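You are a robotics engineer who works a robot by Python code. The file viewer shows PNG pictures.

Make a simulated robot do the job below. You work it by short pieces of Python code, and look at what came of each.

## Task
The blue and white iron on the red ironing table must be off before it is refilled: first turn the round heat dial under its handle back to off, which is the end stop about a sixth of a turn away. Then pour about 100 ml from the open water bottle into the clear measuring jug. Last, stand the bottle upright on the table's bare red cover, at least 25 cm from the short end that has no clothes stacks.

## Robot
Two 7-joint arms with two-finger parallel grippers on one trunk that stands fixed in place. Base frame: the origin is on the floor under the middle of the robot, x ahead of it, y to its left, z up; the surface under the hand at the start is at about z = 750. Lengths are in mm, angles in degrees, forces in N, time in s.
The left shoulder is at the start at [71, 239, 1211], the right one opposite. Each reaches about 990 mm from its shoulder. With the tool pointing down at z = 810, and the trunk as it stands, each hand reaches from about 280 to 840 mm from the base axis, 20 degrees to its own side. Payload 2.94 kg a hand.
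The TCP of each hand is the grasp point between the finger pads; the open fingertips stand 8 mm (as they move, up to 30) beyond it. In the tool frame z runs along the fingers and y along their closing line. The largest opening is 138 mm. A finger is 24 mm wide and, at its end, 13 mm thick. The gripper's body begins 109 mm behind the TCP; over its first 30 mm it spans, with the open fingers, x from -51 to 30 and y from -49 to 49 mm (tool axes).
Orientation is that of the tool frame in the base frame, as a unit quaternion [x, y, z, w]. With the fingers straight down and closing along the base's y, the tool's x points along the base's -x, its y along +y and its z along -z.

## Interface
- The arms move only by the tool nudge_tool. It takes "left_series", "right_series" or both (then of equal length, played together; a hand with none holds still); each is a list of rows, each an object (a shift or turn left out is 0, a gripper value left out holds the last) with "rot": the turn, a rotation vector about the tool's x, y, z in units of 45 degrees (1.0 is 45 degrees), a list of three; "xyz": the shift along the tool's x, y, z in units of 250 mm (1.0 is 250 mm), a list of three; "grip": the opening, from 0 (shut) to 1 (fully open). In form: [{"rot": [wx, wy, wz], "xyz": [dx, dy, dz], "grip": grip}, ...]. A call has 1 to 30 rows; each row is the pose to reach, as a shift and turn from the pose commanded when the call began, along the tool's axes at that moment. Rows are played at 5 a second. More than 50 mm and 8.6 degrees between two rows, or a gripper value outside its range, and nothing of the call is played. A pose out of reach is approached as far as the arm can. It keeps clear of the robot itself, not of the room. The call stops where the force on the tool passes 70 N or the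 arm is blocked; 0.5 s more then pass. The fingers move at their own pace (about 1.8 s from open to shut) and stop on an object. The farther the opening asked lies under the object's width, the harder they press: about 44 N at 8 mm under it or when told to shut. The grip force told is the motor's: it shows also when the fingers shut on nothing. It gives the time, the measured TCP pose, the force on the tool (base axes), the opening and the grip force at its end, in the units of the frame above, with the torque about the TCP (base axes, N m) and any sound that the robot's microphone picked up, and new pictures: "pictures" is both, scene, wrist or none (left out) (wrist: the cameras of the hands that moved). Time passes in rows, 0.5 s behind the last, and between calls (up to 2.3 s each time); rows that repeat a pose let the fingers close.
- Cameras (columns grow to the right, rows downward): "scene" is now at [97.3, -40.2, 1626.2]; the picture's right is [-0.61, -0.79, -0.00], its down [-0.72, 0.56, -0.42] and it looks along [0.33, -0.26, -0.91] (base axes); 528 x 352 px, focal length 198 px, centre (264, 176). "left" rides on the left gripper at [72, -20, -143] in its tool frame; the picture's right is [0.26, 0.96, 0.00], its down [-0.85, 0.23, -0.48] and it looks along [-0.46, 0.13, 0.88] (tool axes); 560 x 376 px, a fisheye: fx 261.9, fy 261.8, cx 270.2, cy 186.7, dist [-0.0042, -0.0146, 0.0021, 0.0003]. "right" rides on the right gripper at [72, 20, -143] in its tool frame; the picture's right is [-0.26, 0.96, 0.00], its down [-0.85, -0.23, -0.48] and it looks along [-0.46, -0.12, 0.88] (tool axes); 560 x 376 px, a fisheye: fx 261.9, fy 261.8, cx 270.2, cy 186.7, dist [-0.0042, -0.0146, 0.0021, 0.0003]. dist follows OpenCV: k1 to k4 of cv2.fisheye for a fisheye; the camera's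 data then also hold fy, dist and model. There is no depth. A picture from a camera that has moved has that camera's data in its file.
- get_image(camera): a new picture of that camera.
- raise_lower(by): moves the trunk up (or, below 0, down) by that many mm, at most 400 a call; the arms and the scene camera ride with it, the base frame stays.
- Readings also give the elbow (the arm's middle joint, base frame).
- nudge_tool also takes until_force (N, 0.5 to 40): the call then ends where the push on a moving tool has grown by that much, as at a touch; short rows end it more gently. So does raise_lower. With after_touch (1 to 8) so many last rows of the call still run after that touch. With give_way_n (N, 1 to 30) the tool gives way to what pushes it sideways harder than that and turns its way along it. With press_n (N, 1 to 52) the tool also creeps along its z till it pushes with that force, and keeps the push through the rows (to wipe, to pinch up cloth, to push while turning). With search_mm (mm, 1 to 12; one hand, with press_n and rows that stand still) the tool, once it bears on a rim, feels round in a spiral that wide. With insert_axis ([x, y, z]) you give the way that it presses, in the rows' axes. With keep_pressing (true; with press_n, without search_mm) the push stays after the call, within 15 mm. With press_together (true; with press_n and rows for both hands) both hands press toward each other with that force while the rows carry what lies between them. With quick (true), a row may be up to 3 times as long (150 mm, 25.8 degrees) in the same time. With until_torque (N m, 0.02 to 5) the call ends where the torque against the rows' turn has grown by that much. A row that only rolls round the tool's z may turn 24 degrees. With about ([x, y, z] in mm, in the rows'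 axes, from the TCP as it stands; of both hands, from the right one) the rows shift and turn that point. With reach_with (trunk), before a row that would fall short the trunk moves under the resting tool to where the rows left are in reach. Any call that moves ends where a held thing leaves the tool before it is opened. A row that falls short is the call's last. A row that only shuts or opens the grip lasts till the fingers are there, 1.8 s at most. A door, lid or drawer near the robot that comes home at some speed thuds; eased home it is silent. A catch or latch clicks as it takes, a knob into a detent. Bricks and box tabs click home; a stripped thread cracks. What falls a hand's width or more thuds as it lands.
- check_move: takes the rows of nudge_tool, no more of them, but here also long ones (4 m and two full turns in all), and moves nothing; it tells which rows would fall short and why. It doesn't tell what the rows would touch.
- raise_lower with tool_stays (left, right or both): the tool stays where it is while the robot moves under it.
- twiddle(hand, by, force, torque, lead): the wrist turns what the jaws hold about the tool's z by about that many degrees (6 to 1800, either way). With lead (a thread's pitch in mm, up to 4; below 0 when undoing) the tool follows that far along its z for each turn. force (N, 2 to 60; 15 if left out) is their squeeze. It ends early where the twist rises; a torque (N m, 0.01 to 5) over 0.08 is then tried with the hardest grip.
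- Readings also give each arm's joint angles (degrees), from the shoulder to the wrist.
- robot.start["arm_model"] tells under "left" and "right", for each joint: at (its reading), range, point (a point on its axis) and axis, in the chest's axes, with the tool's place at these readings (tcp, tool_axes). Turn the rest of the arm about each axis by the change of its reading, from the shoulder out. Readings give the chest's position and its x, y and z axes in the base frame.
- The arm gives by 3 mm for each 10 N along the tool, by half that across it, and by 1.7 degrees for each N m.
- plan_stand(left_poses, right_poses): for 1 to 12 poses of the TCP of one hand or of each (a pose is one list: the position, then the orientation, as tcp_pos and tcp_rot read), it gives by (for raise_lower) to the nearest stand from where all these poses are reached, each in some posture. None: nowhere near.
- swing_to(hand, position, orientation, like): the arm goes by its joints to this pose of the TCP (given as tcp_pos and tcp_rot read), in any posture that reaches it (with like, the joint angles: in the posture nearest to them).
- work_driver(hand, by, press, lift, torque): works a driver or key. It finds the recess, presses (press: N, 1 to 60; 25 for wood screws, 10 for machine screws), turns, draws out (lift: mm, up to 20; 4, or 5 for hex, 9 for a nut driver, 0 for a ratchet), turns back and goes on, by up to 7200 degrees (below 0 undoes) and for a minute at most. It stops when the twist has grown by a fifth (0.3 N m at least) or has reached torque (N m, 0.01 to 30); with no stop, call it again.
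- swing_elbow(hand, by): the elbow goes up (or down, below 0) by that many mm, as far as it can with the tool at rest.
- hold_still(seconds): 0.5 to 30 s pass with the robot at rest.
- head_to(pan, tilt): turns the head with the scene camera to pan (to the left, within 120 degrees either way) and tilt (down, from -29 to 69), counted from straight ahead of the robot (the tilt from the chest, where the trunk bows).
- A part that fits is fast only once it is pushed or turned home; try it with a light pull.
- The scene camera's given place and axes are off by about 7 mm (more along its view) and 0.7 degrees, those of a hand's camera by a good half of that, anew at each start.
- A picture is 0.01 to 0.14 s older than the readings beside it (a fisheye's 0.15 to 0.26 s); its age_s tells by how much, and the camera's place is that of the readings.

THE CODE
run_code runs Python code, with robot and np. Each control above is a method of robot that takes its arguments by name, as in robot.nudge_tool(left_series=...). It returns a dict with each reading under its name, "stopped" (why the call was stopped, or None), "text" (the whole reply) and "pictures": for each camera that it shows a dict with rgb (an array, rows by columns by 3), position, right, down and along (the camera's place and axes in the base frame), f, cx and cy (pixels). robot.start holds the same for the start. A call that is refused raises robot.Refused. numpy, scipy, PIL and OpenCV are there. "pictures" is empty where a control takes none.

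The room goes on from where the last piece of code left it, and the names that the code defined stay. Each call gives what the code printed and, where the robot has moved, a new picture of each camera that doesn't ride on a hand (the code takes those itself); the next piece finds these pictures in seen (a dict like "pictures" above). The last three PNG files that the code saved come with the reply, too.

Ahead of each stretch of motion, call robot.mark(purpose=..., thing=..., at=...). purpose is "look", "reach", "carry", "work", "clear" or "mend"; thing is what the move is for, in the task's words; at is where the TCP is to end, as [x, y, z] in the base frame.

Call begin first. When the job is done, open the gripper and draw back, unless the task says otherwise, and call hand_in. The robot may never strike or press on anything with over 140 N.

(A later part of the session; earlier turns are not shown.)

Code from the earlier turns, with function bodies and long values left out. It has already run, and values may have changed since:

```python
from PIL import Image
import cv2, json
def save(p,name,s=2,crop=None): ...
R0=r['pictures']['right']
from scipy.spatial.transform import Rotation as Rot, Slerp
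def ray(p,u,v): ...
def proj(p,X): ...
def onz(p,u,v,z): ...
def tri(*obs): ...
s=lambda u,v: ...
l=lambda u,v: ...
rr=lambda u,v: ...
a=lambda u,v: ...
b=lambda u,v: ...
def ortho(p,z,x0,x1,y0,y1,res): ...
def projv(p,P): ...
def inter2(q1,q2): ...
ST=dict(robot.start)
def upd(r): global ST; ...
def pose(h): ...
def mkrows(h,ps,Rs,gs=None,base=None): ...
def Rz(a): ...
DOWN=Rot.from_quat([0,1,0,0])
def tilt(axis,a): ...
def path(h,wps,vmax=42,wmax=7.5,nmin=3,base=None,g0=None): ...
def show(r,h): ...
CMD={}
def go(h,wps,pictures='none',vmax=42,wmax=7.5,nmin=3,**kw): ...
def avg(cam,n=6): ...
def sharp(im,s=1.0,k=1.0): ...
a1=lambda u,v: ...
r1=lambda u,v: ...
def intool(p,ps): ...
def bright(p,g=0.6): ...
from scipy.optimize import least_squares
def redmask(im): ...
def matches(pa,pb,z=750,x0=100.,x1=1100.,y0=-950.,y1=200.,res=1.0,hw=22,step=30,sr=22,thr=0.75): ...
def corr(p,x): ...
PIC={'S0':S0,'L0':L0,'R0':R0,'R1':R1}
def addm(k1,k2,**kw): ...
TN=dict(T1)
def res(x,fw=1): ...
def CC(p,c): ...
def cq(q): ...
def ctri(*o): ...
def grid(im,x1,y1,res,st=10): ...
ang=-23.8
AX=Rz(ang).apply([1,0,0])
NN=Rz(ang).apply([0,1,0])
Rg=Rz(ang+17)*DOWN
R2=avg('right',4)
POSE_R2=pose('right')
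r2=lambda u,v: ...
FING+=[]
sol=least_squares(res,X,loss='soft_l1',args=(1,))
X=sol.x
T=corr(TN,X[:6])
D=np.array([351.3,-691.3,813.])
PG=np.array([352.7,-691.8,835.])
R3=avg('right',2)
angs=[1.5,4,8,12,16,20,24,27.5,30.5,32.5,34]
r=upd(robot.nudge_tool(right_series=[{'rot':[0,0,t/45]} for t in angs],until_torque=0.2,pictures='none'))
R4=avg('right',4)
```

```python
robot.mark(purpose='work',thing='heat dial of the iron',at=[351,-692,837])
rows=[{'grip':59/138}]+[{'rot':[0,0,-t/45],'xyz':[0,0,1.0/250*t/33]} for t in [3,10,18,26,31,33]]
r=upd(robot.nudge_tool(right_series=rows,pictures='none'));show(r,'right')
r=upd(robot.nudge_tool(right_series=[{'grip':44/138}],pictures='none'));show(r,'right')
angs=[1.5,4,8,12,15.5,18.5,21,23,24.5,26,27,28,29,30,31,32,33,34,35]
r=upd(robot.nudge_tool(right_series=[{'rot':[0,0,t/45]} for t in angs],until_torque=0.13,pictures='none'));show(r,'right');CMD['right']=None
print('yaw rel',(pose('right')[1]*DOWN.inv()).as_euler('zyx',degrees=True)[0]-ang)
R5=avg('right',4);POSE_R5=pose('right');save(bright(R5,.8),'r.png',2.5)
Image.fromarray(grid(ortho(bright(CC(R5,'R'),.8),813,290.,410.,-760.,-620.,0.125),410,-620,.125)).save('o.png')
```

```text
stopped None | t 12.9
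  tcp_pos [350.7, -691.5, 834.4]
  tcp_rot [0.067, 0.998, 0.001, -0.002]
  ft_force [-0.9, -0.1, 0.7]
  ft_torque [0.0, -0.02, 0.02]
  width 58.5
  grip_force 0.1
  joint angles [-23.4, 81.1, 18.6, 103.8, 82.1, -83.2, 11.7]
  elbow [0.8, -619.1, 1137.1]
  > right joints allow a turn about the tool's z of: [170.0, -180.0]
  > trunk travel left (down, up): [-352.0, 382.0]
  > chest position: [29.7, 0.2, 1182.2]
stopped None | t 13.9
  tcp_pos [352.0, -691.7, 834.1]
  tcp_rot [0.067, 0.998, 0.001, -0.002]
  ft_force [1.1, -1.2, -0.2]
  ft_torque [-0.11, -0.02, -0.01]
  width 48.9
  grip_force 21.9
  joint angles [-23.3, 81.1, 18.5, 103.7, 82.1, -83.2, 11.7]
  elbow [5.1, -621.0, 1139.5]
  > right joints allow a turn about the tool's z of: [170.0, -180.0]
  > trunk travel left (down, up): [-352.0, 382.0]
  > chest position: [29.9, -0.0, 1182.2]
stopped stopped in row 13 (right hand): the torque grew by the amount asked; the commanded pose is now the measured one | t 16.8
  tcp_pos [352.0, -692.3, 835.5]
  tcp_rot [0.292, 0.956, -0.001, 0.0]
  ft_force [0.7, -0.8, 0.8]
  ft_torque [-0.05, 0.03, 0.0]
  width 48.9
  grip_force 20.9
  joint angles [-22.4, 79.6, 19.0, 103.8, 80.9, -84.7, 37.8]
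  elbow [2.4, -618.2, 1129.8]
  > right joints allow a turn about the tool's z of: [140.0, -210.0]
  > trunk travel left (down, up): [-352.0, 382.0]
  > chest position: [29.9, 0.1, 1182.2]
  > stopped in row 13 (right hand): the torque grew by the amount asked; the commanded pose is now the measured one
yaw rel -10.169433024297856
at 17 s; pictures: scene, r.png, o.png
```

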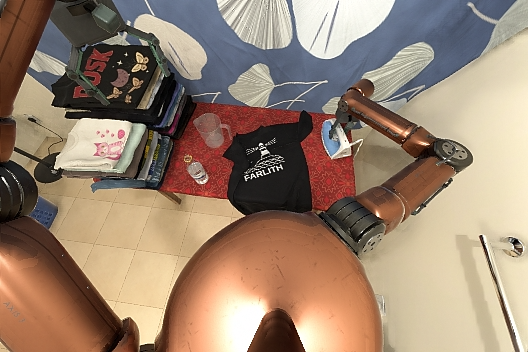

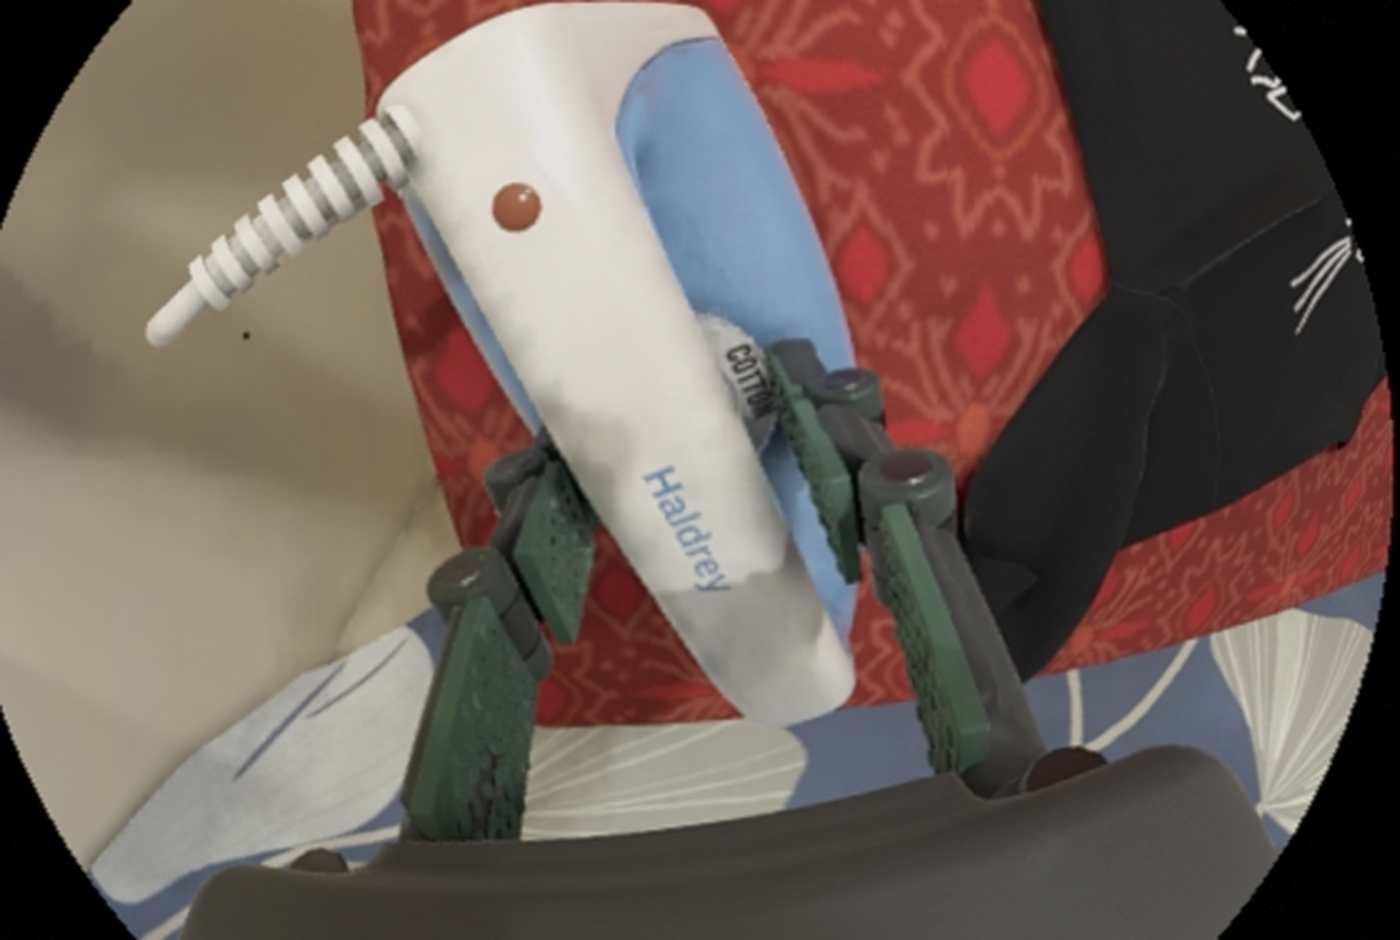

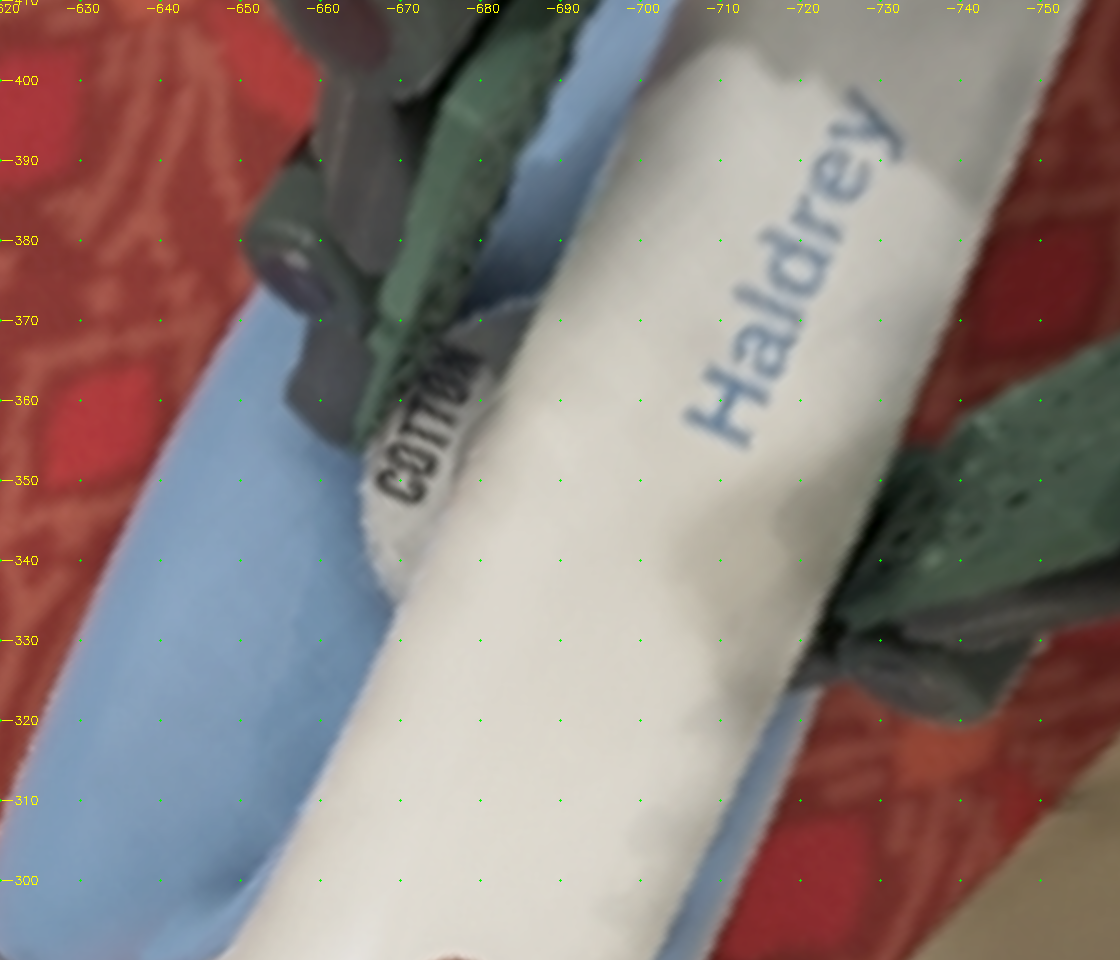

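```python
L1=avg('left',6);S1=avg('scene',8)
print(L1['position'],S1['position'])
save(bright(L1,.9),'a.png',4,(130,60,400,330));save(bright(S1,.9),'b.png',12,(170,100,250,195));save(S1,'c.png',6,(40,30,240,200))
```

```text
[ 516.1  -55.8 1458.7] [  97.2  -40.6 1626.6]
at 17 s; pictures: a.png, b.png, c.png
```

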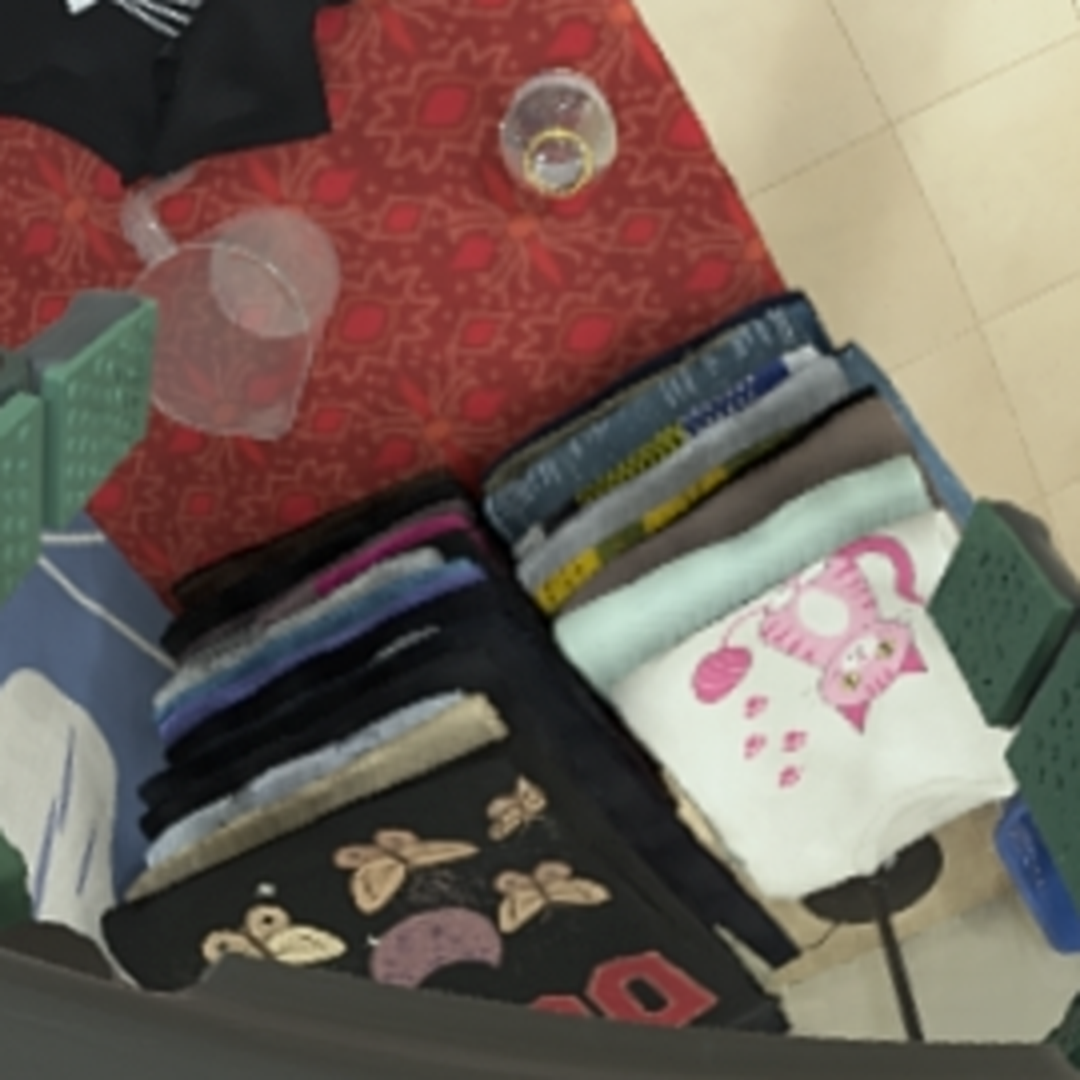

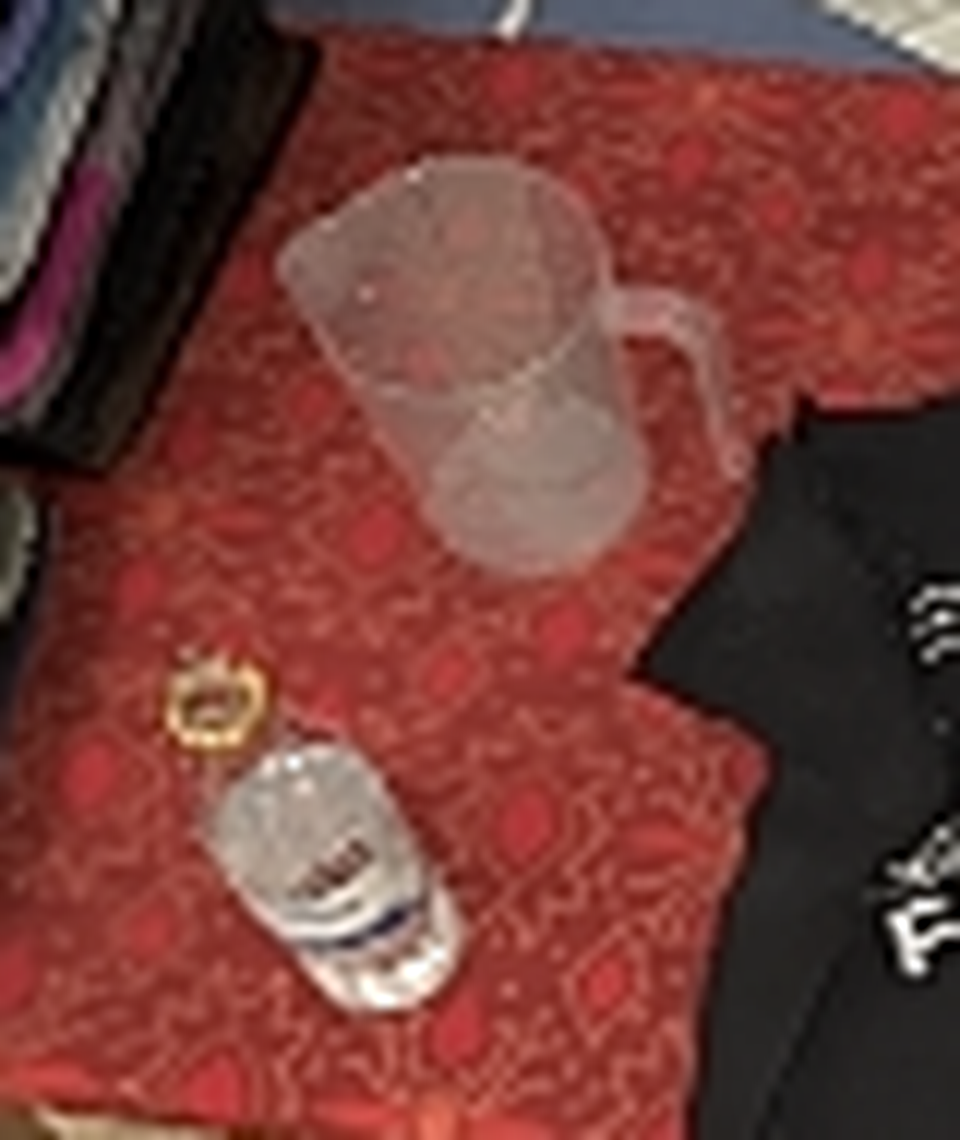

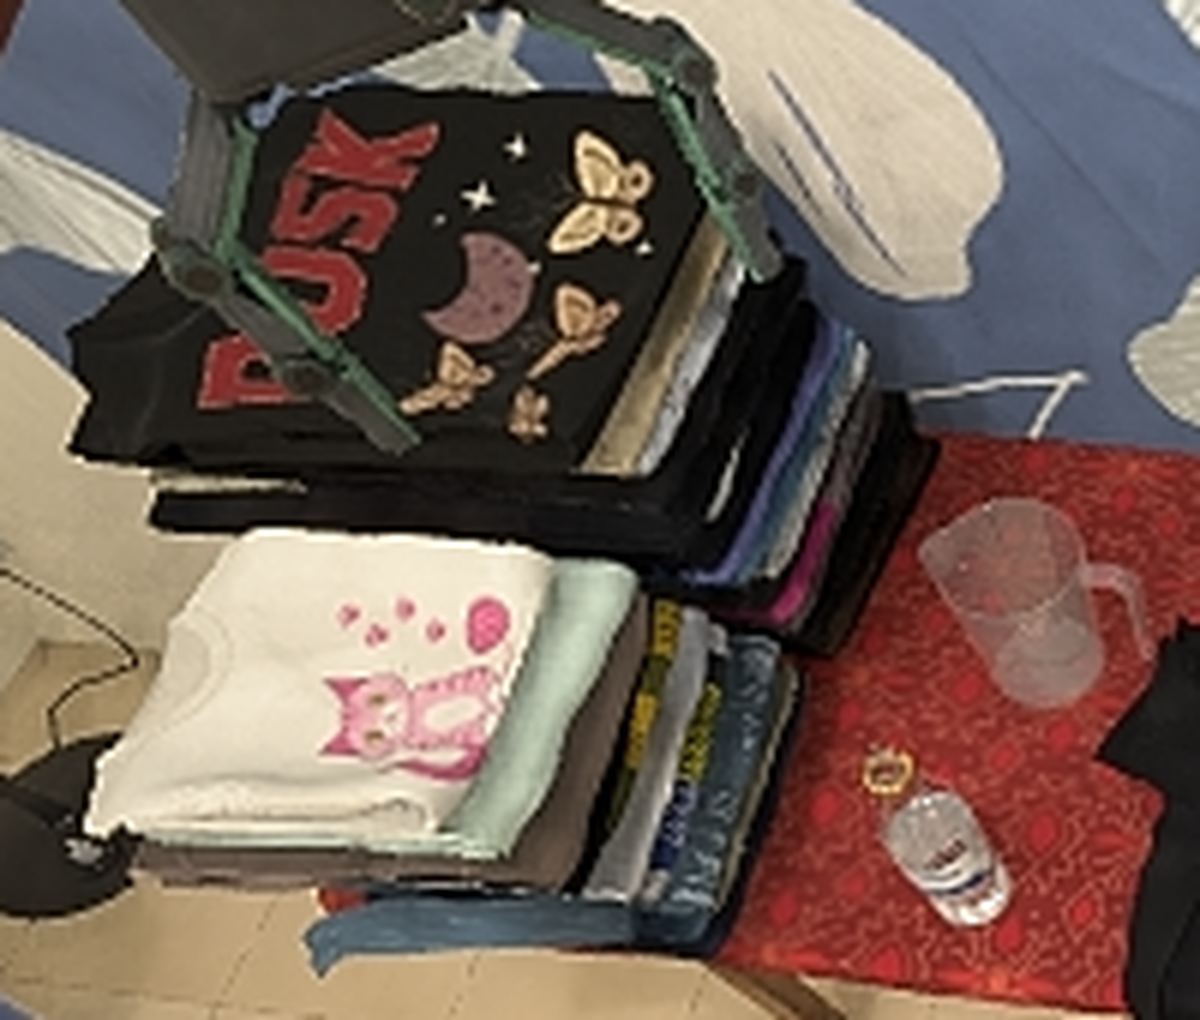

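```python
CL=CC(L1,'L');CS=CC(S1,'S')
la=lambda u,v:(CL,130+u/4-.5,60+v/4-.5)
sb=lambda u,v:(CS,170+u/12-.5,100+v/12-.5)
sc=lambda u,v:(CS,40+u/6-.5,30+v/6-.5)
print('ring',tri(la(558,163),sb(213,703),cq(rr(1011,290))))
print('spout',tri(la(288,438),sb(277,262)))
print('handle root',tri(la(163,255),sb(612,310)))
print('jug bottom',tri(la(274,272),sb(537,482)),onz(*la(274,272),752),onz(*sb(537,482),752))
print('yarn',tri(la(722,675),sc(487,622)))
print('mint',tri(la(557,625),sc(632,568)),tri(la(912,456),sc(503,857)))
print('tan',tri(la(505,738),sc(582,468)))
print('jeans',tri(la(487,500),sc(778,643)),tri(la(800,305),sc(705,910)))
for q in [(480,480),(640,360),(790,292),(445,468),(175,578)]: print(onz(*la(*q),760))
def circfit(obs,z0):
    def f(x): return [np.linalg.norm(onz(*o,x[2])[:2]-x[:2])-x[3] for o in obs]
    c=np.mean([onz(*o,z0) for o in obs],0);s_=least_squares(f,[c[0],c[1],z0,50]);return s_.x,np.abs(s_.fun).max()
print('rim',circfit([la(*q) for q in [(215,243),(260,255),(297,295),(311,340),(160,262),(165,410),(200,428)]]+[sb(*q) for q in [(480,156),(550,180),(605,260),(570,345),(500,388),(430,392),(370,378)]],880))
print('bottom',circfit([la(*q) for q in [(211,265),(275,206),(339,272),(285,336),(235,318),(320,226)]]+[sb(*q) for q in [(428,500),(530,577),(648,475),(600,555),(460,555),(560,392)]],750))
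print('bottle body',[onz(*la(*q),880) for q in [(499,128),(616,128),(558,70)]])
save(R0,'a.png',12,(440,100,525,165))
```

```text
ring (array([597.23, -34.39, 949.18]), [0.8, 0.6, 0.5])
spout (array([ 810.71, -151.23,  884.38]), [0.6, 0.6])
handle root (array([ 714.47, -247.59,  876.05]), [0.3, 0.3])
jug bottom (array([ 750.52, -202.1 ,  757.62]), [0.3, 0.3]) [ 752.38 -203.    752.  ] [ 754.8 -203.4  752. ]
yarn (array([845.45, 126.9 , 981.34]), [1.5, 1.5])
mint (array([848.49,  30.41, 962.56]), [0.3, 0.3]) (array([701.36, 198.67, 939.82]), [2.1, 2.1])
tan (array([ 902.95,   16.08, 1006.8 ]), [1.6, 1.6])
jeans (array([851.88, -19.44, 827.1 ]), [1.2, 1.2]) (array([661.05, 134.59, 833.17]), [5.0, 5.0])
[872.83 -23.11 760.  ]
[750.56  65.14 760.  ]
[672.83 152.52 760.  ]
[869.69 -50.68 760.  ]
[1025.7  -250.16  760.  ]
rim (array([ 753.62, -203.28,  893.37,   59.08]), np.float64(2.366345187190163))
bottom (array([ 750.9 , -202.52,  755.71,   48.56]), np.float64(2.180912520033239))
bottle body [array([598.2 , -68.17, 880.  ]), array([581.93,  -6.56, 880.  ]), array([558.83, -45.34, 880.  ])]
at 17 s; pictures: a.png
```

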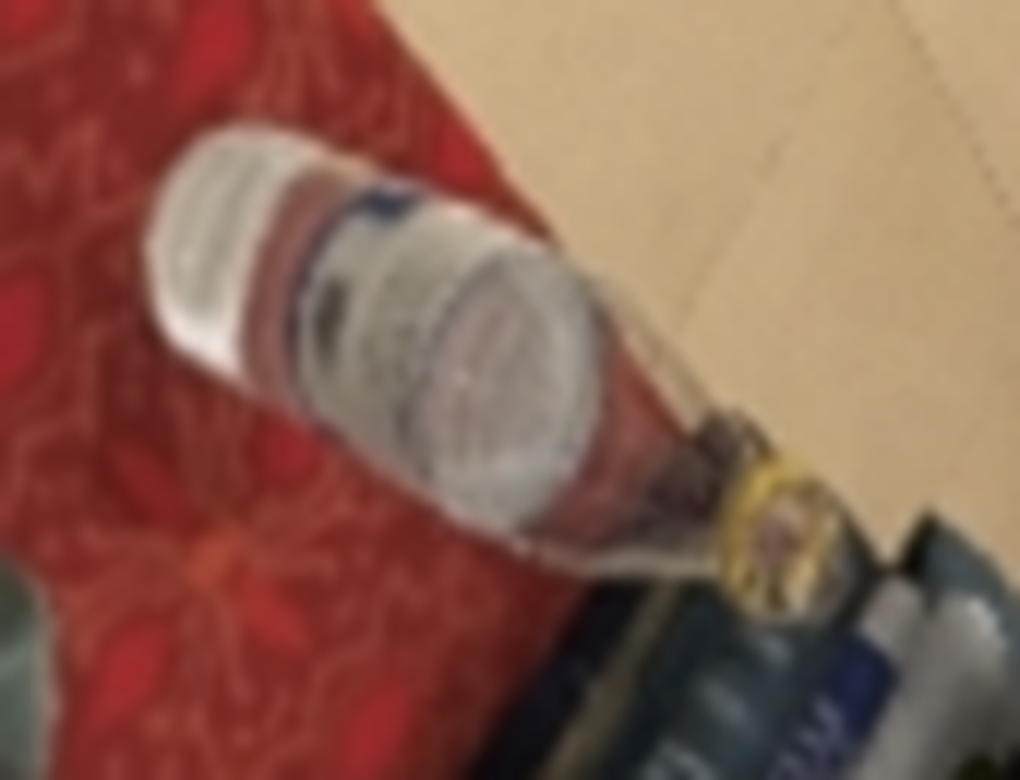

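```python
p0,Rc=pose('right')
pout=D+NN*105+AX*40+[0,0,125];Rout=tilt(AX,-10)*Rz(ang+5)*DOWN
robot.mark(purpose='clear',thing='heat dial of the iron',at=pout.tolist())
r=upd(robot.nudge_tool(right_series=[{'grip':68/138}],pictures='none'));print(r['right_width'])
r=go('right',[(p0+[0,0,45],Rc,80),(p0+[0,0,82]+NN*4,Rz(2)*Rc,90),(pout,Rout,110)],vmax=30)
R6=avg('right',5);save(bright(R6,.8),'r.png',2)
R6s=dict(R6);R6s['rgb']=sharp(R6['rgb'])
Image.fromarray(grid(ortho(bright(CC(R6s,'R'),.8),813,290.,410.,-760.,-620.,0.125),410,-620,.125)).save('o.png')
```

```text
68.6
stopped None | t 20.1
  tcp_pos [429.1, -610.1, 936.6]
  tcp_rot [0.163, 0.983, -0.084, -0.023]
  ft_force [0.0, 0.2, 0.3]
  ft_torque [0.0, 0.0, -0.04]
  width 108.4
  grip_force 0.0
  joint angles [6.2, 98.9, -7.3, 113.0, 89.1, -88.4, 43.1]
  elbow [91.3, -615.2, 1236.4]
  > right joints allow a turn about the tool's z of: [130.0, -210.0]
  > trunk travel left (down, up): [-352.0, 382.0]
  > chest position: [30.2, -0.8, 1182.5]
at 20 s; pictures: scene, r.png, o.png
```

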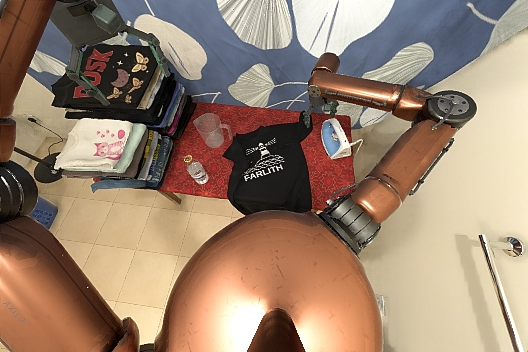

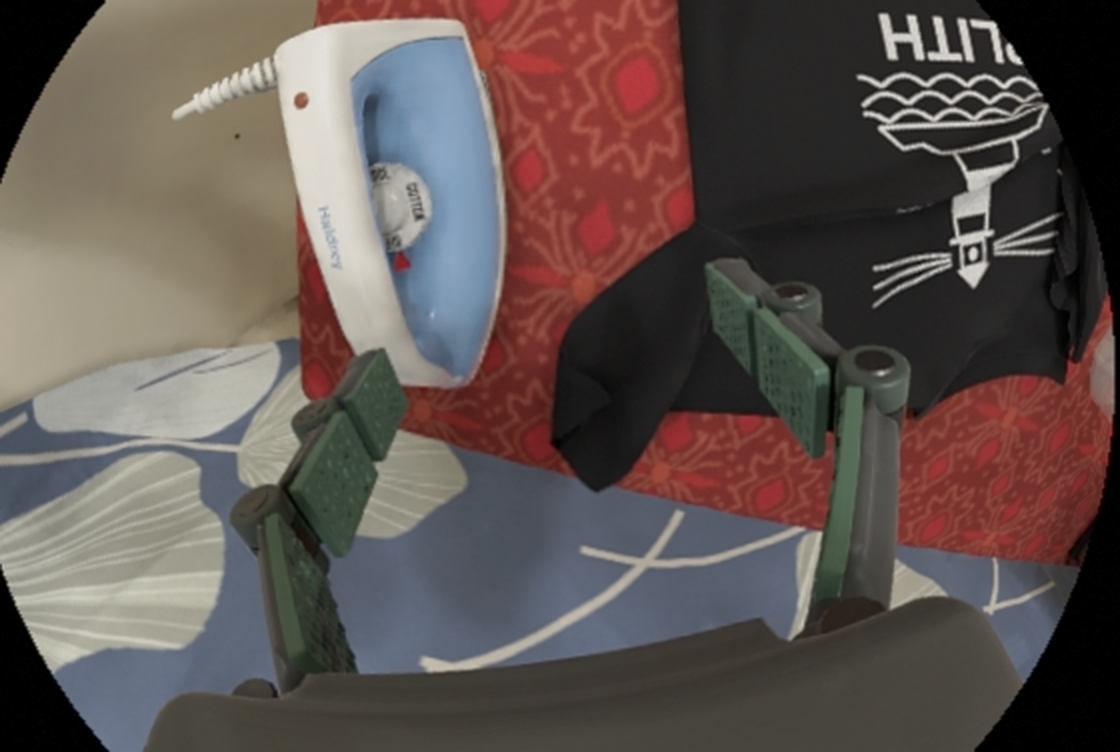

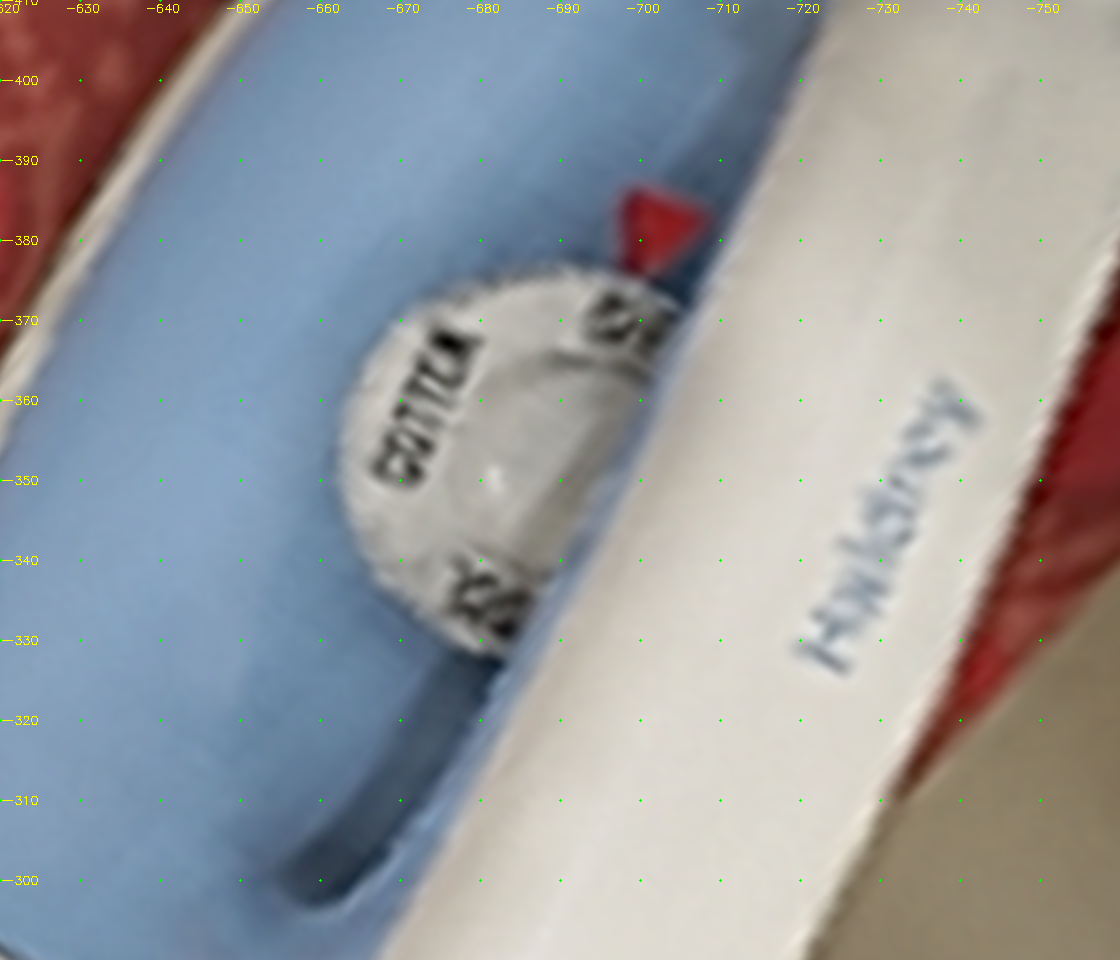

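```python
AM=robot.start['arm_model']
def fk(h,q):
    m=AM[h];R=np.eye(3);t=np.zeros(3);pts=[]
    for i in range(7):
        p=np.array(m['point'][i]);pts.append(R@p+t);ax=np.array(m['axis'][i]);ax/=np.linalg.norm(ax)
        Ri=cv2.Rodrigues(ax*np.radians(q[i]-m['at'][i]))[0];t=t+R@(p-Ri@p);R=R@Ri
    C=np.array(ST['chest axes']).T;c=np.array(ST['chest position'])
    return c+C@(R@m['tcp']+t),C@R@np.array(m['tool_axes']).T,[c+C@p for p in pts]
for h in ('left','right'):
    p,R,pts=fk(h,ST[h+'_joint angles']);print(p,ST[h+'_tcp_pos'],Rot.from_matrix(R).as_quat(),pts[3],ST[h+'_elbow'])
def ik(h,p,R,q0,w=0.02):
    rg=np.array(AM[h]['range']);Rm=R.as_matrix();q0=np.clip(q0,rg[:,0]+2.1,rg[:,1]-2.1)
    def f(q):
        P,M,_=fk(h,q);return np.r_[P-p,300*cv2.Rodrigues(Rm.T@M)[0].ravel(),w*(q-q0)]
    s_=least_squares(f,q0,bounds=(rg[:,0]+2,rg[:,1]-2),max_nfev=60);return s_.x,np.linalg.norm(s_.fun[:6])
def side(phi,pitch=0,up=True):
    z=Rz(phi).apply([np.cos(np.radians(pitch)),0,-np.sin(np.radians(pitch))]);y=Rz(phi).apply([0,-1 if up else 1,0]);return Rot.from_matrix(np.stack([np.cross(y,z),y,z],1))
B=np.array([597.,-34.4,750]);J=np.array([752.,-203,750])
rng=np.random.default_rng(0)
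for up,pitch in [(True,5),(False,30)]:
    R=side(-5,pitch,up);print('up',up)
    for i in range(14):
        rg=np.array(AM['left']['range']);q,e=ik('left',B+[0,0,85],R,ST['left_joint angles'] if i==0 else rng.uniform(rg[:,0],rg[:,1]))
        if e<1: print(q.round(),fk('left',q)[2][3].round())
Robs=side(60,35,False);pobs=np.array([667,-350,830.])
q,e=ik('right',pobs,Robs,ST['right_joint angles']);print(q,e,np.round(fk('right',q)[2]))
print(robot.check_move(right_series=mkrows('right',[pobs],[Robs]))['text'])
```

```text
[ 586.95  -35.52 1316.51] [588.1, -35.4, 1315.6] [0. 1. 0. 0.] [ 385.54  215.37 1415.39] [386.1, 216.2, 1414.9]
[ 428.96 -609.9   938.53] [429.1, -610.1, 936.6] [ 0.16  0.98 -0.08 -0.02] [  94.18 -618.56 1235.17] [91.3, -615.2, 1236.4]
up True
[ 15.   9. -44. 111. 128.  53.  59.] [141. 281. 817.]
[ 21.  12. -60.  92. -65. -59. -92.] [177. 293. 828.]
[  -7.  -21.  -23.   90. -102.  -15. -100.] [ 15. 103. 836.]
[   4.   -5.  -39.   90.  -82.  -36. -102.] [ 70. 198. 809.]
[ -8. -21. -17. 107. 150.  15.   7.] [  7. 106. 836.]
up False
[  77.   28. -107.  113.    3.  -88.  121.] [ 427.  311. 1091.]
[  82.   27. -112.  113.    6.  -87.  127.] [ 436.  297. 1119.]
[  4. -21. -33. 102. -44. -57.  27.] [ 70.  97. 838.]
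[ 107.   15. -136.  115.   19.  -78.  157.] [ 441.  181. 1252.]
[  99.   21. -109.  107. -156.   81.  -54.] [ 448.  220. 1214.]
[  88.   25.  -98.  108. -162.   85.  -65.] [ 446.  268. 1160.]
[ 18.  -0. -47. 104. -35. -71.  49.] [155. 216. 820.]
[  9. -13. -38. 102. -41. -62.  35.] [ 96. 140. 824.]
[ 68.  29. -98. 111.  -2. -89. 111.] [ 402.  329. 1037.]
[ 25.    50.99  -7.75  87.55  95.9  -65.97 -54.72] 0.018198955186911905 [[  50. -175. 1181.]
 [  59. -249. 1182.]
 [  93. -333. 1117.]
 [ 203. -524.  971.]
 [ 318. -529.  975.]
 [ 562. -532.  977.]
 [ 584. -493.  946.]]
every row is in reach
at 20 s; pictures: scene
```

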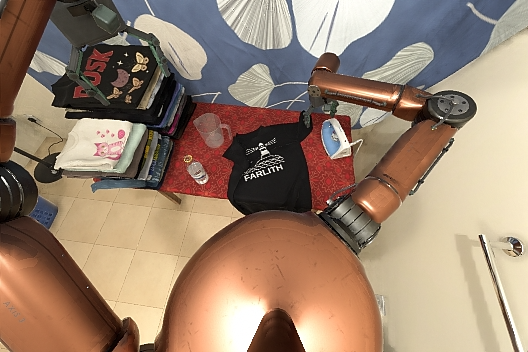

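```python
HG=85;HB=212
def pourpose(phi,th,mouth):
    R=tilt(Rz(phi).apply([1,0,0]),th)*side(phi);return np.array(mouth)-R.apply([HB-HG,0,8]),R
phg=-15
Rgr=side(phg);pgr=B+[0,0,HG]-Rgr.apply([0,0,8]);ppre=pgr-Rgr.apply([0,0,85])+[0,0,45]
for like in ([45,20,-85,100,-30,-70,-75],[70,30,-100,110,-5,-80,-60]):
    q,e=ik('left',ppre,Rgr,np.array(like,float));print('pre',q.round(),e,fk('left',q)[2][3].round());qpre=q
    for nm,(p,R) in [('grasp',(pgr,Rgr)),('40',pourpose(10,40,[700,-130,985])),('88',pourpose(22,88,[745,-184,935]))]:
        q,e=ik('left',p,R,q);pts=fk('left',q)[2];print(nm,q.round(),round(e,1),pts[3].round(),pts[5].round(),p.round())
    for u in np.linspace(0,1,9):
        P,M,pts=fk('left',np.array(ST['left_joint angles'])*(1-u)+u*qpre);print('   ',P.round(),M[:,2],pts[3].round())
```

```text
pre [ 39.  33. -90. 112. -59. -80. -78.] 0.0027294075988015956 [275. 402. 915.]
grasp [ 42.  29. -86.  95. -57. -71. -69.] 0.0 [295. 370. 915.] [341.  34. 835.] [589. -32. 835.]
40 [  54.   11.  -83.   77.  -39.  -92. -114.] 0.0 [350. 242. 940.] [425. -96. 888.] [678. -51. 888.]
88 [  65.    3.  -87.   69.  -23. -105. -159.] 0.0 [379. 173. 990.] [ 452. -166.  930.] [690. -69. 931.]
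    [ 587.  -36. 1317.] [ 0.  0. -1.] [ 386.  215. 1415.]
    [ 683.   23. 1225.] [ 0.19  0.18 -0.97] [ 419.  237. 1352.]
    [ 749.   76. 1143.] [ 0.36  0.35 -0.86] [ 440.  262. 1283.]
    [ 787.  110. 1071.] [ 0.54  0.45 -0.71] [ 446.  287. 1213.]
    [ 794.  118. 1007.] [ 0.71  0.45 -0.55] [ 438.  312. 1142.]
    [769. 101. 950.] [ 0.85  0.35 -0.39] [ 416.  337. 1075.]
    [711.  66. 905.] [ 0.95  0.17 -0.25] [ 380.  361. 1013.]
    [620.  25. 879.] [ 0.99 -0.05 -0.13] [333. 383. 959.]
    [507. -10. 880.] [ 0.97 -0.26 -0.  ] [275. 402. 915.]
pre [  63.   31. -115.  114.  -45. -100.  -61.] 0.003971406298848454 [ 379.  358. 1008.]
grasp [  61.   28. -109.   97.  -44.  -86.  -55.] 0.0 [376. 342. 995.] [341.  34. 835.] [589. -32. 835.]
40 [  71.   13. -104.   82.  -16. -101.  -97.] 0.0 [ 407.  227. 1026.] [425. -96. 888.] [678. -51. 888.]
88 [  82.    5. -108.   75.    6. -110. -141.] 0.0 [ 418.  154. 1079.] [ 452. -165.  930.] [690. -69. 931.]
    [ 587.  -36. 1317.] [ 0.  0. -1.] [ 386.  215. 1415.]
    [ 670.   28. 1239.] [ 0.18  0.25 -0.95] [ 413.  230. 1367.]
    [ 728.   83. 1176.] [ 0.35  0.48 -0.81] [ 432.  247. 1316.]
    [ 763.  115. 1122.] [ 0.52  0.61 -0.6 ] [ 443.  264. 1263.]
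    [ 773.  120. 1069.] [ 0.69  0.62 -0.39] [ 447.  283. 1209.]
    [ 755.  100. 1013.] [ 0.84  0.5  -0.21] [ 442.  302. 1156.]
    [704.  63. 956.] [ 0.95  0.28 -0.1 ] [ 428.  321. 1103.]
    [619.  23. 907.] [ 1.    0.01 -0.04] [ 407.  340. 1054.]
    [507. -10. 880.] [ 0.97 -0.26 -0.  ] [ 379.  358. 1008.]
at 20 s; pictures: none, as the robot has not moved
```

```python
def ease(n,a_=0.18):
    u=np.arange(1,n+1)/n
    return np.where(u<a_,u**2/(2*a_),np.where(u>1-a_,(1-a_)-(1-u)**2/(2*a_),u-a_/2))/(1-a_)
pl0,Rl0=pose('left')
def lpath(s_):
    R=Rz(phg*s_)*tilt([0,1,0],-90*s_)*DOWN*Rz(180*s_)
    p=pl0*(1-s_)+ppre*s_+np.array([-10,35,0])*4*s_*(1-s_)
    return p,R
print(np.degrees((lpath(1)[1].inv()*Rgr).magnitude()))
seq=[lpath(u) for u in np.linspace(0,1,15)[1:]]+[(pgr,Rgr),(pgr+[0,0,30],Rgr),pourpose(-5,20,[650,-80,1000]),pourpose(5,40,[700,-130,985]),pourpose(12,65,[740,-170,960]),pourpose(12,80,[748,-184,938]),pourpose(12,92,[748,-184,930])]
q=np.array(ST['left_joint angles'])
for p,R in seq:
    q,e=ik('left',p,R,q);pts=fk('left',q)[2];print(q.round(),round(e,1),pts[3].round(),pts[5].round(),p.round())
print(robot.check_move(left_series=mkrows('left',*zip(*seq)))['text'])
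print(robot.check_move(left_series=mkrows('left',*zip(*seq)),right_series=mkrows('right',[pobs]*len(seq),[Robs]*len(seq)))['text'])
def simcam(p,R,T=TN):
    q=dict(T);q['position']=p+R.apply(T['position'])
    for k in ['right','down','along']: q[k]=R.apply(T[k])
    return q
for az,pt,dist,z in [(60,35,170,830),(55,40,170,830)]:
    Ro=side(az,pt,False);po=J-Rz(az).apply([dist,0,0]);po[2]=z
    c=simcam(po,Ro,corr(TN,X[:6]));print(po,c['position'],[proj(c,P).round() for P in (J,J+[0,0,14],J+[0,0,140],[748,-184,935],B,B+[0,0,212])])
```

```text
9.835322174795107e-15
[ 121.   36.  -63.   79.  111. -108.   62.] 0.0 [ 394.  267. 1401.] [ 551.  -24. 1540.] [ 580.  -24. 1284.]
[ 116.   40.  -62.   94.  105. -104.   55.] 0.0 [ 400.  304. 1381.] [ 514.  -13. 1504.] [ 572.  -15. 1253.]
[ 112.   44.  -62.  106.   98. -100.   47.] 0.0 [ 402.  334. 1363.] [ 479.   -2. 1465.] [ 564.   -6. 1222.]
[109.  47. -63. 117.  90. -96.  39.] 0.0 [ 402.  357. 1346.] [ 446.    9. 1423.] [ 557.    0. 1191.]
[106.  49. -66. 127.  81. -94.  31.] 0.0 [ 401.  374. 1330.] [ 414.   18. 1378.] [ 550.    6. 1160.]
[103.  50. -71. 134.  69. -92.  24.] 0.0 [ 402.  385. 1314.] [ 384.   28. 1330.] [ 544.   10. 1129.]
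[101.  50. -79. 141.  56. -91.  17.] 0.0 [ 405.  390. 1296.] [ 357.   36. 1279.] [ 538.   12. 1098.]
[  72.   36.  -62.  142.   29. -112.  -13.] 0.1 [ 414.  365. 1098.] [ 333.   43. 1227.] [ 532.   13. 1067.]
[  62.   33.  -67.  142.    9. -111.  -32.] 0.0 [ 388.  364. 1030.] [ 312.   49. 1172.] [ 527.   13. 1036.]
[  62.   37.  -80.  141.   -4. -105.  -39.] 0.0 [ 380.  386. 1033.] [ 295.   54. 1116.] [ 522.   11. 1004.]
[  63.   38.  -92.  137.  -17. -100.  -44.] 0.0 [ 378.  394. 1036.] [ 280.   57. 1058.] [518.   8. 973.]
[  62.   37. -100.  131.  -29.  -98.  -51.] 0.0 [ 373.  392. 1025.] [270.  59. 999.] [514.   3. 942.]
[  62.   35. -108.  123.  -38.  -98.  -56.] 0.0 [ 375.  380. 1018.] [262.  59. 940.] [510.  -3. 911.]
[  60.   32. -112.  114.  -47.  -98.  -63.] 0.0 [370. 365. 999.] [259.  56. 880.] [507. -10. 880.]
[  61.   28. -109.   97.  -43.  -86.  -55.] 0.0 [377. 342. 997.] [341.  34. 835.] [589. -32. 835.]
[  63.   30. -108.  101.  -42.  -87.  -58.] 0.0 [ 383.  349. 1011.] [341.  34. 865.] [589. -32. 865.]
[  68.   24. -107.   94.  -29.  -92.  -77.] 0.0 [ 404.  303. 1029.] [390. -14. 881.] [646. -36. 881.]
[  75.   16. -110.   85.  -14.  -98.  -93.] 0.0 [ 419.  239. 1052.] [429. -72. 888.] [685. -49. 888.]
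[  83.   10. -115.   80.    2. -101. -112.] 0.0 [ 429.  186. 1093.] [ 457. -112.  906.] [708. -59. 906.]
[  89.    8. -120.   81.   10. -100. -122.] 0.0 [ 434.  167. 1126.] [ 463. -117.  916.] [714. -63. 916.]
[  96.    8. -124.   85.   16. -100. -129.] 0.0 [ 437.  155. 1163.] [ 462. -115.  934.] [714. -62. 934.]
left hand would fall short: row 13, 14, 15, 16, 17, 18, 19, 20, 21 (row 13: the arm would meet the robot's body; short by 3.0 mm and 25.0 degrees; another posture of the arm reaches the last pose; with reach_with the robot looks for a place from which the rows are in reach)
left hand would fall short: row 13, 14, 15, 16, 17, 18, 19, 20, 21 (row 13: the arm would meet the robot's body; short by 3.0 mm and 25.0 degrees; another posture of the arm reaches the last pose; with reach_with the robot looks for a place from which the rows are in reach)
[ 667.   -350.22  830.  ] [ 577.75 -471.65  850.01] [array([278., 136.]), array([280., 146.]), array([303., 245.]), array([320., 275.]), array([413., 120.]), array([444., 248.])]
[ 654.49 -342.26  830.  ] [ 556.32 -453.55  862.99] [array([281., 148.]), array([284., 159.]), array([305., 258.]), array([324., 288.]), array([423., 128.]), array([457., 261.])]
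at 20 s; pictures: scene
```

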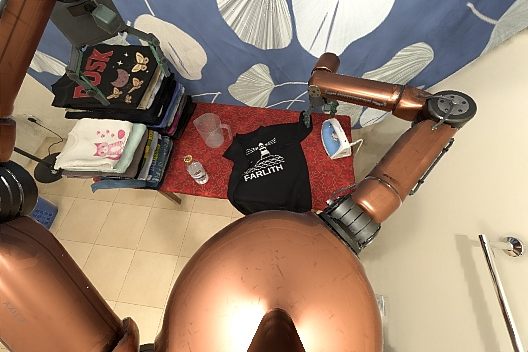

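```python
def mkl(phg,ppre,bulge,pitch=0):
    def f(s_):
        R=Rz(phg*s_)*tilt([0,1,0],-(90-pitch)*s_)*DOWN*Rz(180*s_)
        return pl0*(1-s_)+ppre*s_+np.array(bulge)*4*s_*(1-s_),R
    return f
for phg_,back,upz in [(-15,40,150),(-25,40,150),(-35,40,150),(-35,70,60),(-45,70,60),(-25,50,100)]:
    Rg_=side(phg_);pg_=B+[0,0,HG]-Rg_.apply([0,0,8]);pp=pg_-Rg_.apply([0,0,back])+[0,0,upz];f=mkl(phg_,pp,[0,25,0])
    seq=[f(u) for u in np.linspace(0,1,13)[1:]]+[((pg_+pp)/2,Rg_),(pg_,Rg_),(pg_+[0,0,30],Rg_),pourpose(phg_*.5,20,[650,-80,1000]),pourpose(0,40,[700,-130,985]),pourpose(12,65,[740,-170,960]),pourpose(12,80,[748,-184,938]),pourpose(12,92,[748,-184,930])]
    print(phg_,back,upz,robot.check_move(left_series=mkrows('left',*zip(*seq)))['text'])
```

```text
-15 40 150 left hand would fall short: row 12, 13, 14, 15, 16, 17, 18, 19, 20 (row 12: the arm would meet the robot's body; short by 2.0 mm and 19.0 degrees; another posture of the arm reaches the last pose; with reach_with the robot looks for a place from which the rows are in reach)
-25 40 150 left hand would fall short: row 11, 12, 13, 14, 15, 16, 17, 18, 19, 20 (row 11: the arm would meet the robot's body; short by 2.0 mm and 22.0 degrees; another posture of the arm reaches the last pose; with reach_with the robot looks for a place from which the rows are in reach)
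-35 40 150 left hand would fall short: row 11, 12, 16, 17, 18, 19, 20 (row 11: the arm would meet the robot's body; short by 1.0 mm and 13.0 degrees; another posture of the arm reaches the last pose; with reach_with the robot looks for a place from which the rows are in reach)
-35 70 60 left hand would fall short: row 11, 16, 17, 18, 19, 20 (row 11: the arm would meet the robot's body; short by 1.0 mm and 6.0 degrees; another posture of the arm reaches the last pose; with reach_with the robot looks for a place from which the rows are in reach)
-45 70 60 left hand would fall short: row 10, 11, 12, 16, 17, 18, 19, 20 (row 10: the arm would meet the robot's body; short by 2.0 mm and 19.0 degrees; another posture of the arm reaches the last pose; with reach_with the robot looks for a place from which the rows are in reach)
-25 50 100 left hand would fall short: row 11, 12, 13, 14, 15, 16, 17, 18, 19, 20 (row 11: the arm would meet the robot's body; short by 1.0 mm and 19.0 degrees; another posture of the arm reaches the last pose; with reach_with the robot looks for a place from which the rows are in reach)
at 20 s; pictures: scene
```

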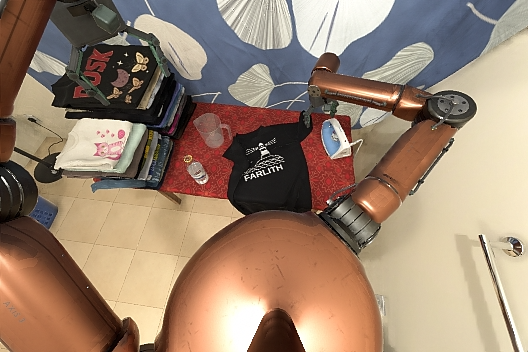

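```python
def chk(seq,h='left'):
    t=robot.check_move(**{h+'_series':mkrows(h,*zip(*seq))})['text']
    return t.replace('; with reach_with the robot looks for a place from which the rows are in reach','').replace(' hand would fall short','')
def mkl2(phg,ppre,bulge,pitch=0,roll=180,er=1,ep=1):
    def f(s_):
        R=Rz(phg*s_)*tilt([0,1,0],-(90-pitch)*s_**ep)*DOWN*Rz(roll*s_**er)
        return pl0*(1-s_)+ppre*s_+np.array(bulge)*4*s_*(1-s_),R
    return f
def pp2(phi,th,mouth,pitch,up=True):
    Q=tilt(Rz(phi).apply([1,0,0]),th);R=Q*side(phi,pitch,up);return np.array(mouth)-Q.apply([0,0,HB-HG])-R.apply([0,0,8]),R
for pitch,roll,er,ep in [(0,180,.6,1.6),(0,180,1.6,.6),(0,-180,1,1),(0,-180,1.6,.6),(15,180,1,1),(30,180,1,1),(30,0,1,1),(20,0,1,1)]:
    up=roll!=0;phg_=-25
    Rg_=side(phg_,pitch,up);pg_=B+[0,0,HG]-Rg_.apply([0,0,8]);pp=pg_-Rg_.apply([0,0,70])+[0,0,40];f=mkl2(phg_,pp,[0,25,0],pitch,roll,er,ep)
    seq=[f(u) for u in np.linspace(0,1,21)[1:]]+[(pg_,Rg_),(pg_+[0,0,30],Rg_)]+[pp2(*q,pitch,up) for q in [(phg_*.5,20,[650,-80,1000]),(0,40,[700,-130,985]),(12,65,[740,-170,960]),(12,80,[748,-184,938]),(12,92,[748,-184,930])]]
    print(pitch,roll,er,ep,chk(seq))
```

```text
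0 180 0.6 1.6 left: row 17, 18, 19, 20, 21, 22, 23, 24, 25, 26, 27 (row 17: the arm would meet the robot's body; short by 3.0 mm and 26.0 degrees; another posture of the arm reaches the last pose)
0 180 1.6 0.6 left: row 19 (row 19: the arm would meet the robot's body; short by 16.0 mm and 254.0 degrees; another posture of the arm reaches the last pose)
0 -180 1 1 left: row 19, 20, 21, 22, 23, 24, 25, 26, 27 (row 19: the arm would meet the robot's body; short by 21.0 mm and 10.0 degrees; another posture of the arm reaches the last pose)
0 -180 1.6 0.6 left: row 19, 20, 21, 22, 23, 24, 25, 26, 27 (row 19: the arm would meet the robot's body; short by 5.0 mm and 3.0 degrees; another posture of the arm reaches the last pose)
15 180 1 1 left: row 18, 19, 20, 21, 22, 23, 24, 25, 26, 27 (row 18: the arm would meet the robot's body; short by 2.0 mm and 27.0 degrees; another posture of the arm reaches the last pose)
30 180 1 1 left: row 18, 19, 20, 21, 22, 23, 24, 25, 26, 27 (row 18: the arm would meet the robot's body; short by 2.0 mm and 34.0 degrees; another posture of the arm reaches the last pose)
30 0 1 1 every row is in reach
20 0 1 1 every row is in reach
at 20 s; pictures: scene
```

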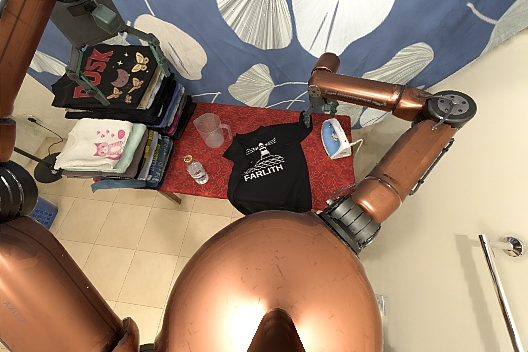

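```python
HG=90;PT=15;phg=-20
Rgr=side(phg,PT,False);pgr=B+[0,0,HG]-Rgr.apply([0,0,8]);ppre=pgr-Rgr.apply([0,0,75])+[0,0,8]
f=mkl2(phg,ppre,[-25,25,-10],PT,0,1,1)
pr0,Rr0=pose('right');sl=Slerp([0,1],Rot.concatenate([Rr0,Robs]))
def fr(s_): return pr0*(1-s_)+pobs*s_+np.array([0,0,25])*4*s_*(1-s_),sl(min(s_,1))
us=ease(17);seqL=[f(u) for u in us];seqR=[fr(u) for u in us]
ext=[(pgr,Rgr),(pgr+[0,0,30],Rgr)]+[pp2(*q,PT,False) for q in [(phg*.5,20,[650,-80,1000]),(0,40,[700,-130,985]),(12,65,[740,-170,960]),(12,80,[748,-184,938]),(12,95,[748,-184,930])]]
t=robot.check_move(left_series=mkrows('left',*zip(*(seqL+ext))),right_series=mkrows('right',*zip(*(seqR+[seqR[-1]]*len(ext)))))['text'];print(t)
if t.startswith('every'):
    robot.mark(purpose='reach',thing='water bottle',at=ppre.tolist())
    r=upd(robot.nudge_tool(left_series=mkrows('left',*zip(*seqL),gs=list(138-23*us)),right_series=mkrows('right',*zip(*seqR)),pictures='none'));show(r,'left');show(r,'right')
    CMD['left']=CMD['right']=None
    L2=avg('left',4);R7=avg('right',6);POSE_L2=pose('left');save(L2,'l.png',2);save(bright(R7,.85),'r.png',2.5)
```

```text
every row is in reach
stopped None | t 24.7
  tcp_pos [520.7, -7.4, 870.5]
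  tcp_rot [0.138, 0.783, -0.105, 0.598]
  ft_force [-0.6, 0.9, -0.2]
  ft_torque [0.04, -0.03, 0.0]
  width 116.9
  grip_force 0.1
  joint angles [57.4, 39.6, -102.4, 122.6, -34.5, -82.8, 106.9]
  elbow [351.3, 412.0, 1007.0]
  > left joints allow a turn about the tool's z of: [330.0, -150.0]
  > right joints allow a turn about the tool's z of: [260.0, -110.0]
  > trunk travel left (down, up): [-352.0, 382.0]
  > chest position: [30.0, 0.6, 1182.7]
stopped None | t 24.7
  tcp_pos [668.2, -350.2, 832.3]
  tcp_rot [-0.445, 0.768, 0.228, 0.401]
  ft_force [0.1, 0.3, -0.3]
  ft_torque [-0.03, -0.01, -0.03]
  width 108.4
  grip_force 0.0
  joint angles [25.7, 55.1, -12.4, 88.2, 100.0, -61.8, -55.1]
  elbow [202.6, -539.0, 994.8]
  > left joints allow a turn about the tool's z of: [330.0, -150.0]
  > right joints allow a turn about the tool's z of: [260.0, -110.0]
  > trunk travel left (down, up): [-352.0, 382.0]
  > chest position: [30.0, 0.6, 1182.7]
at 25 s; pictures: scene, l.png, r.png
```

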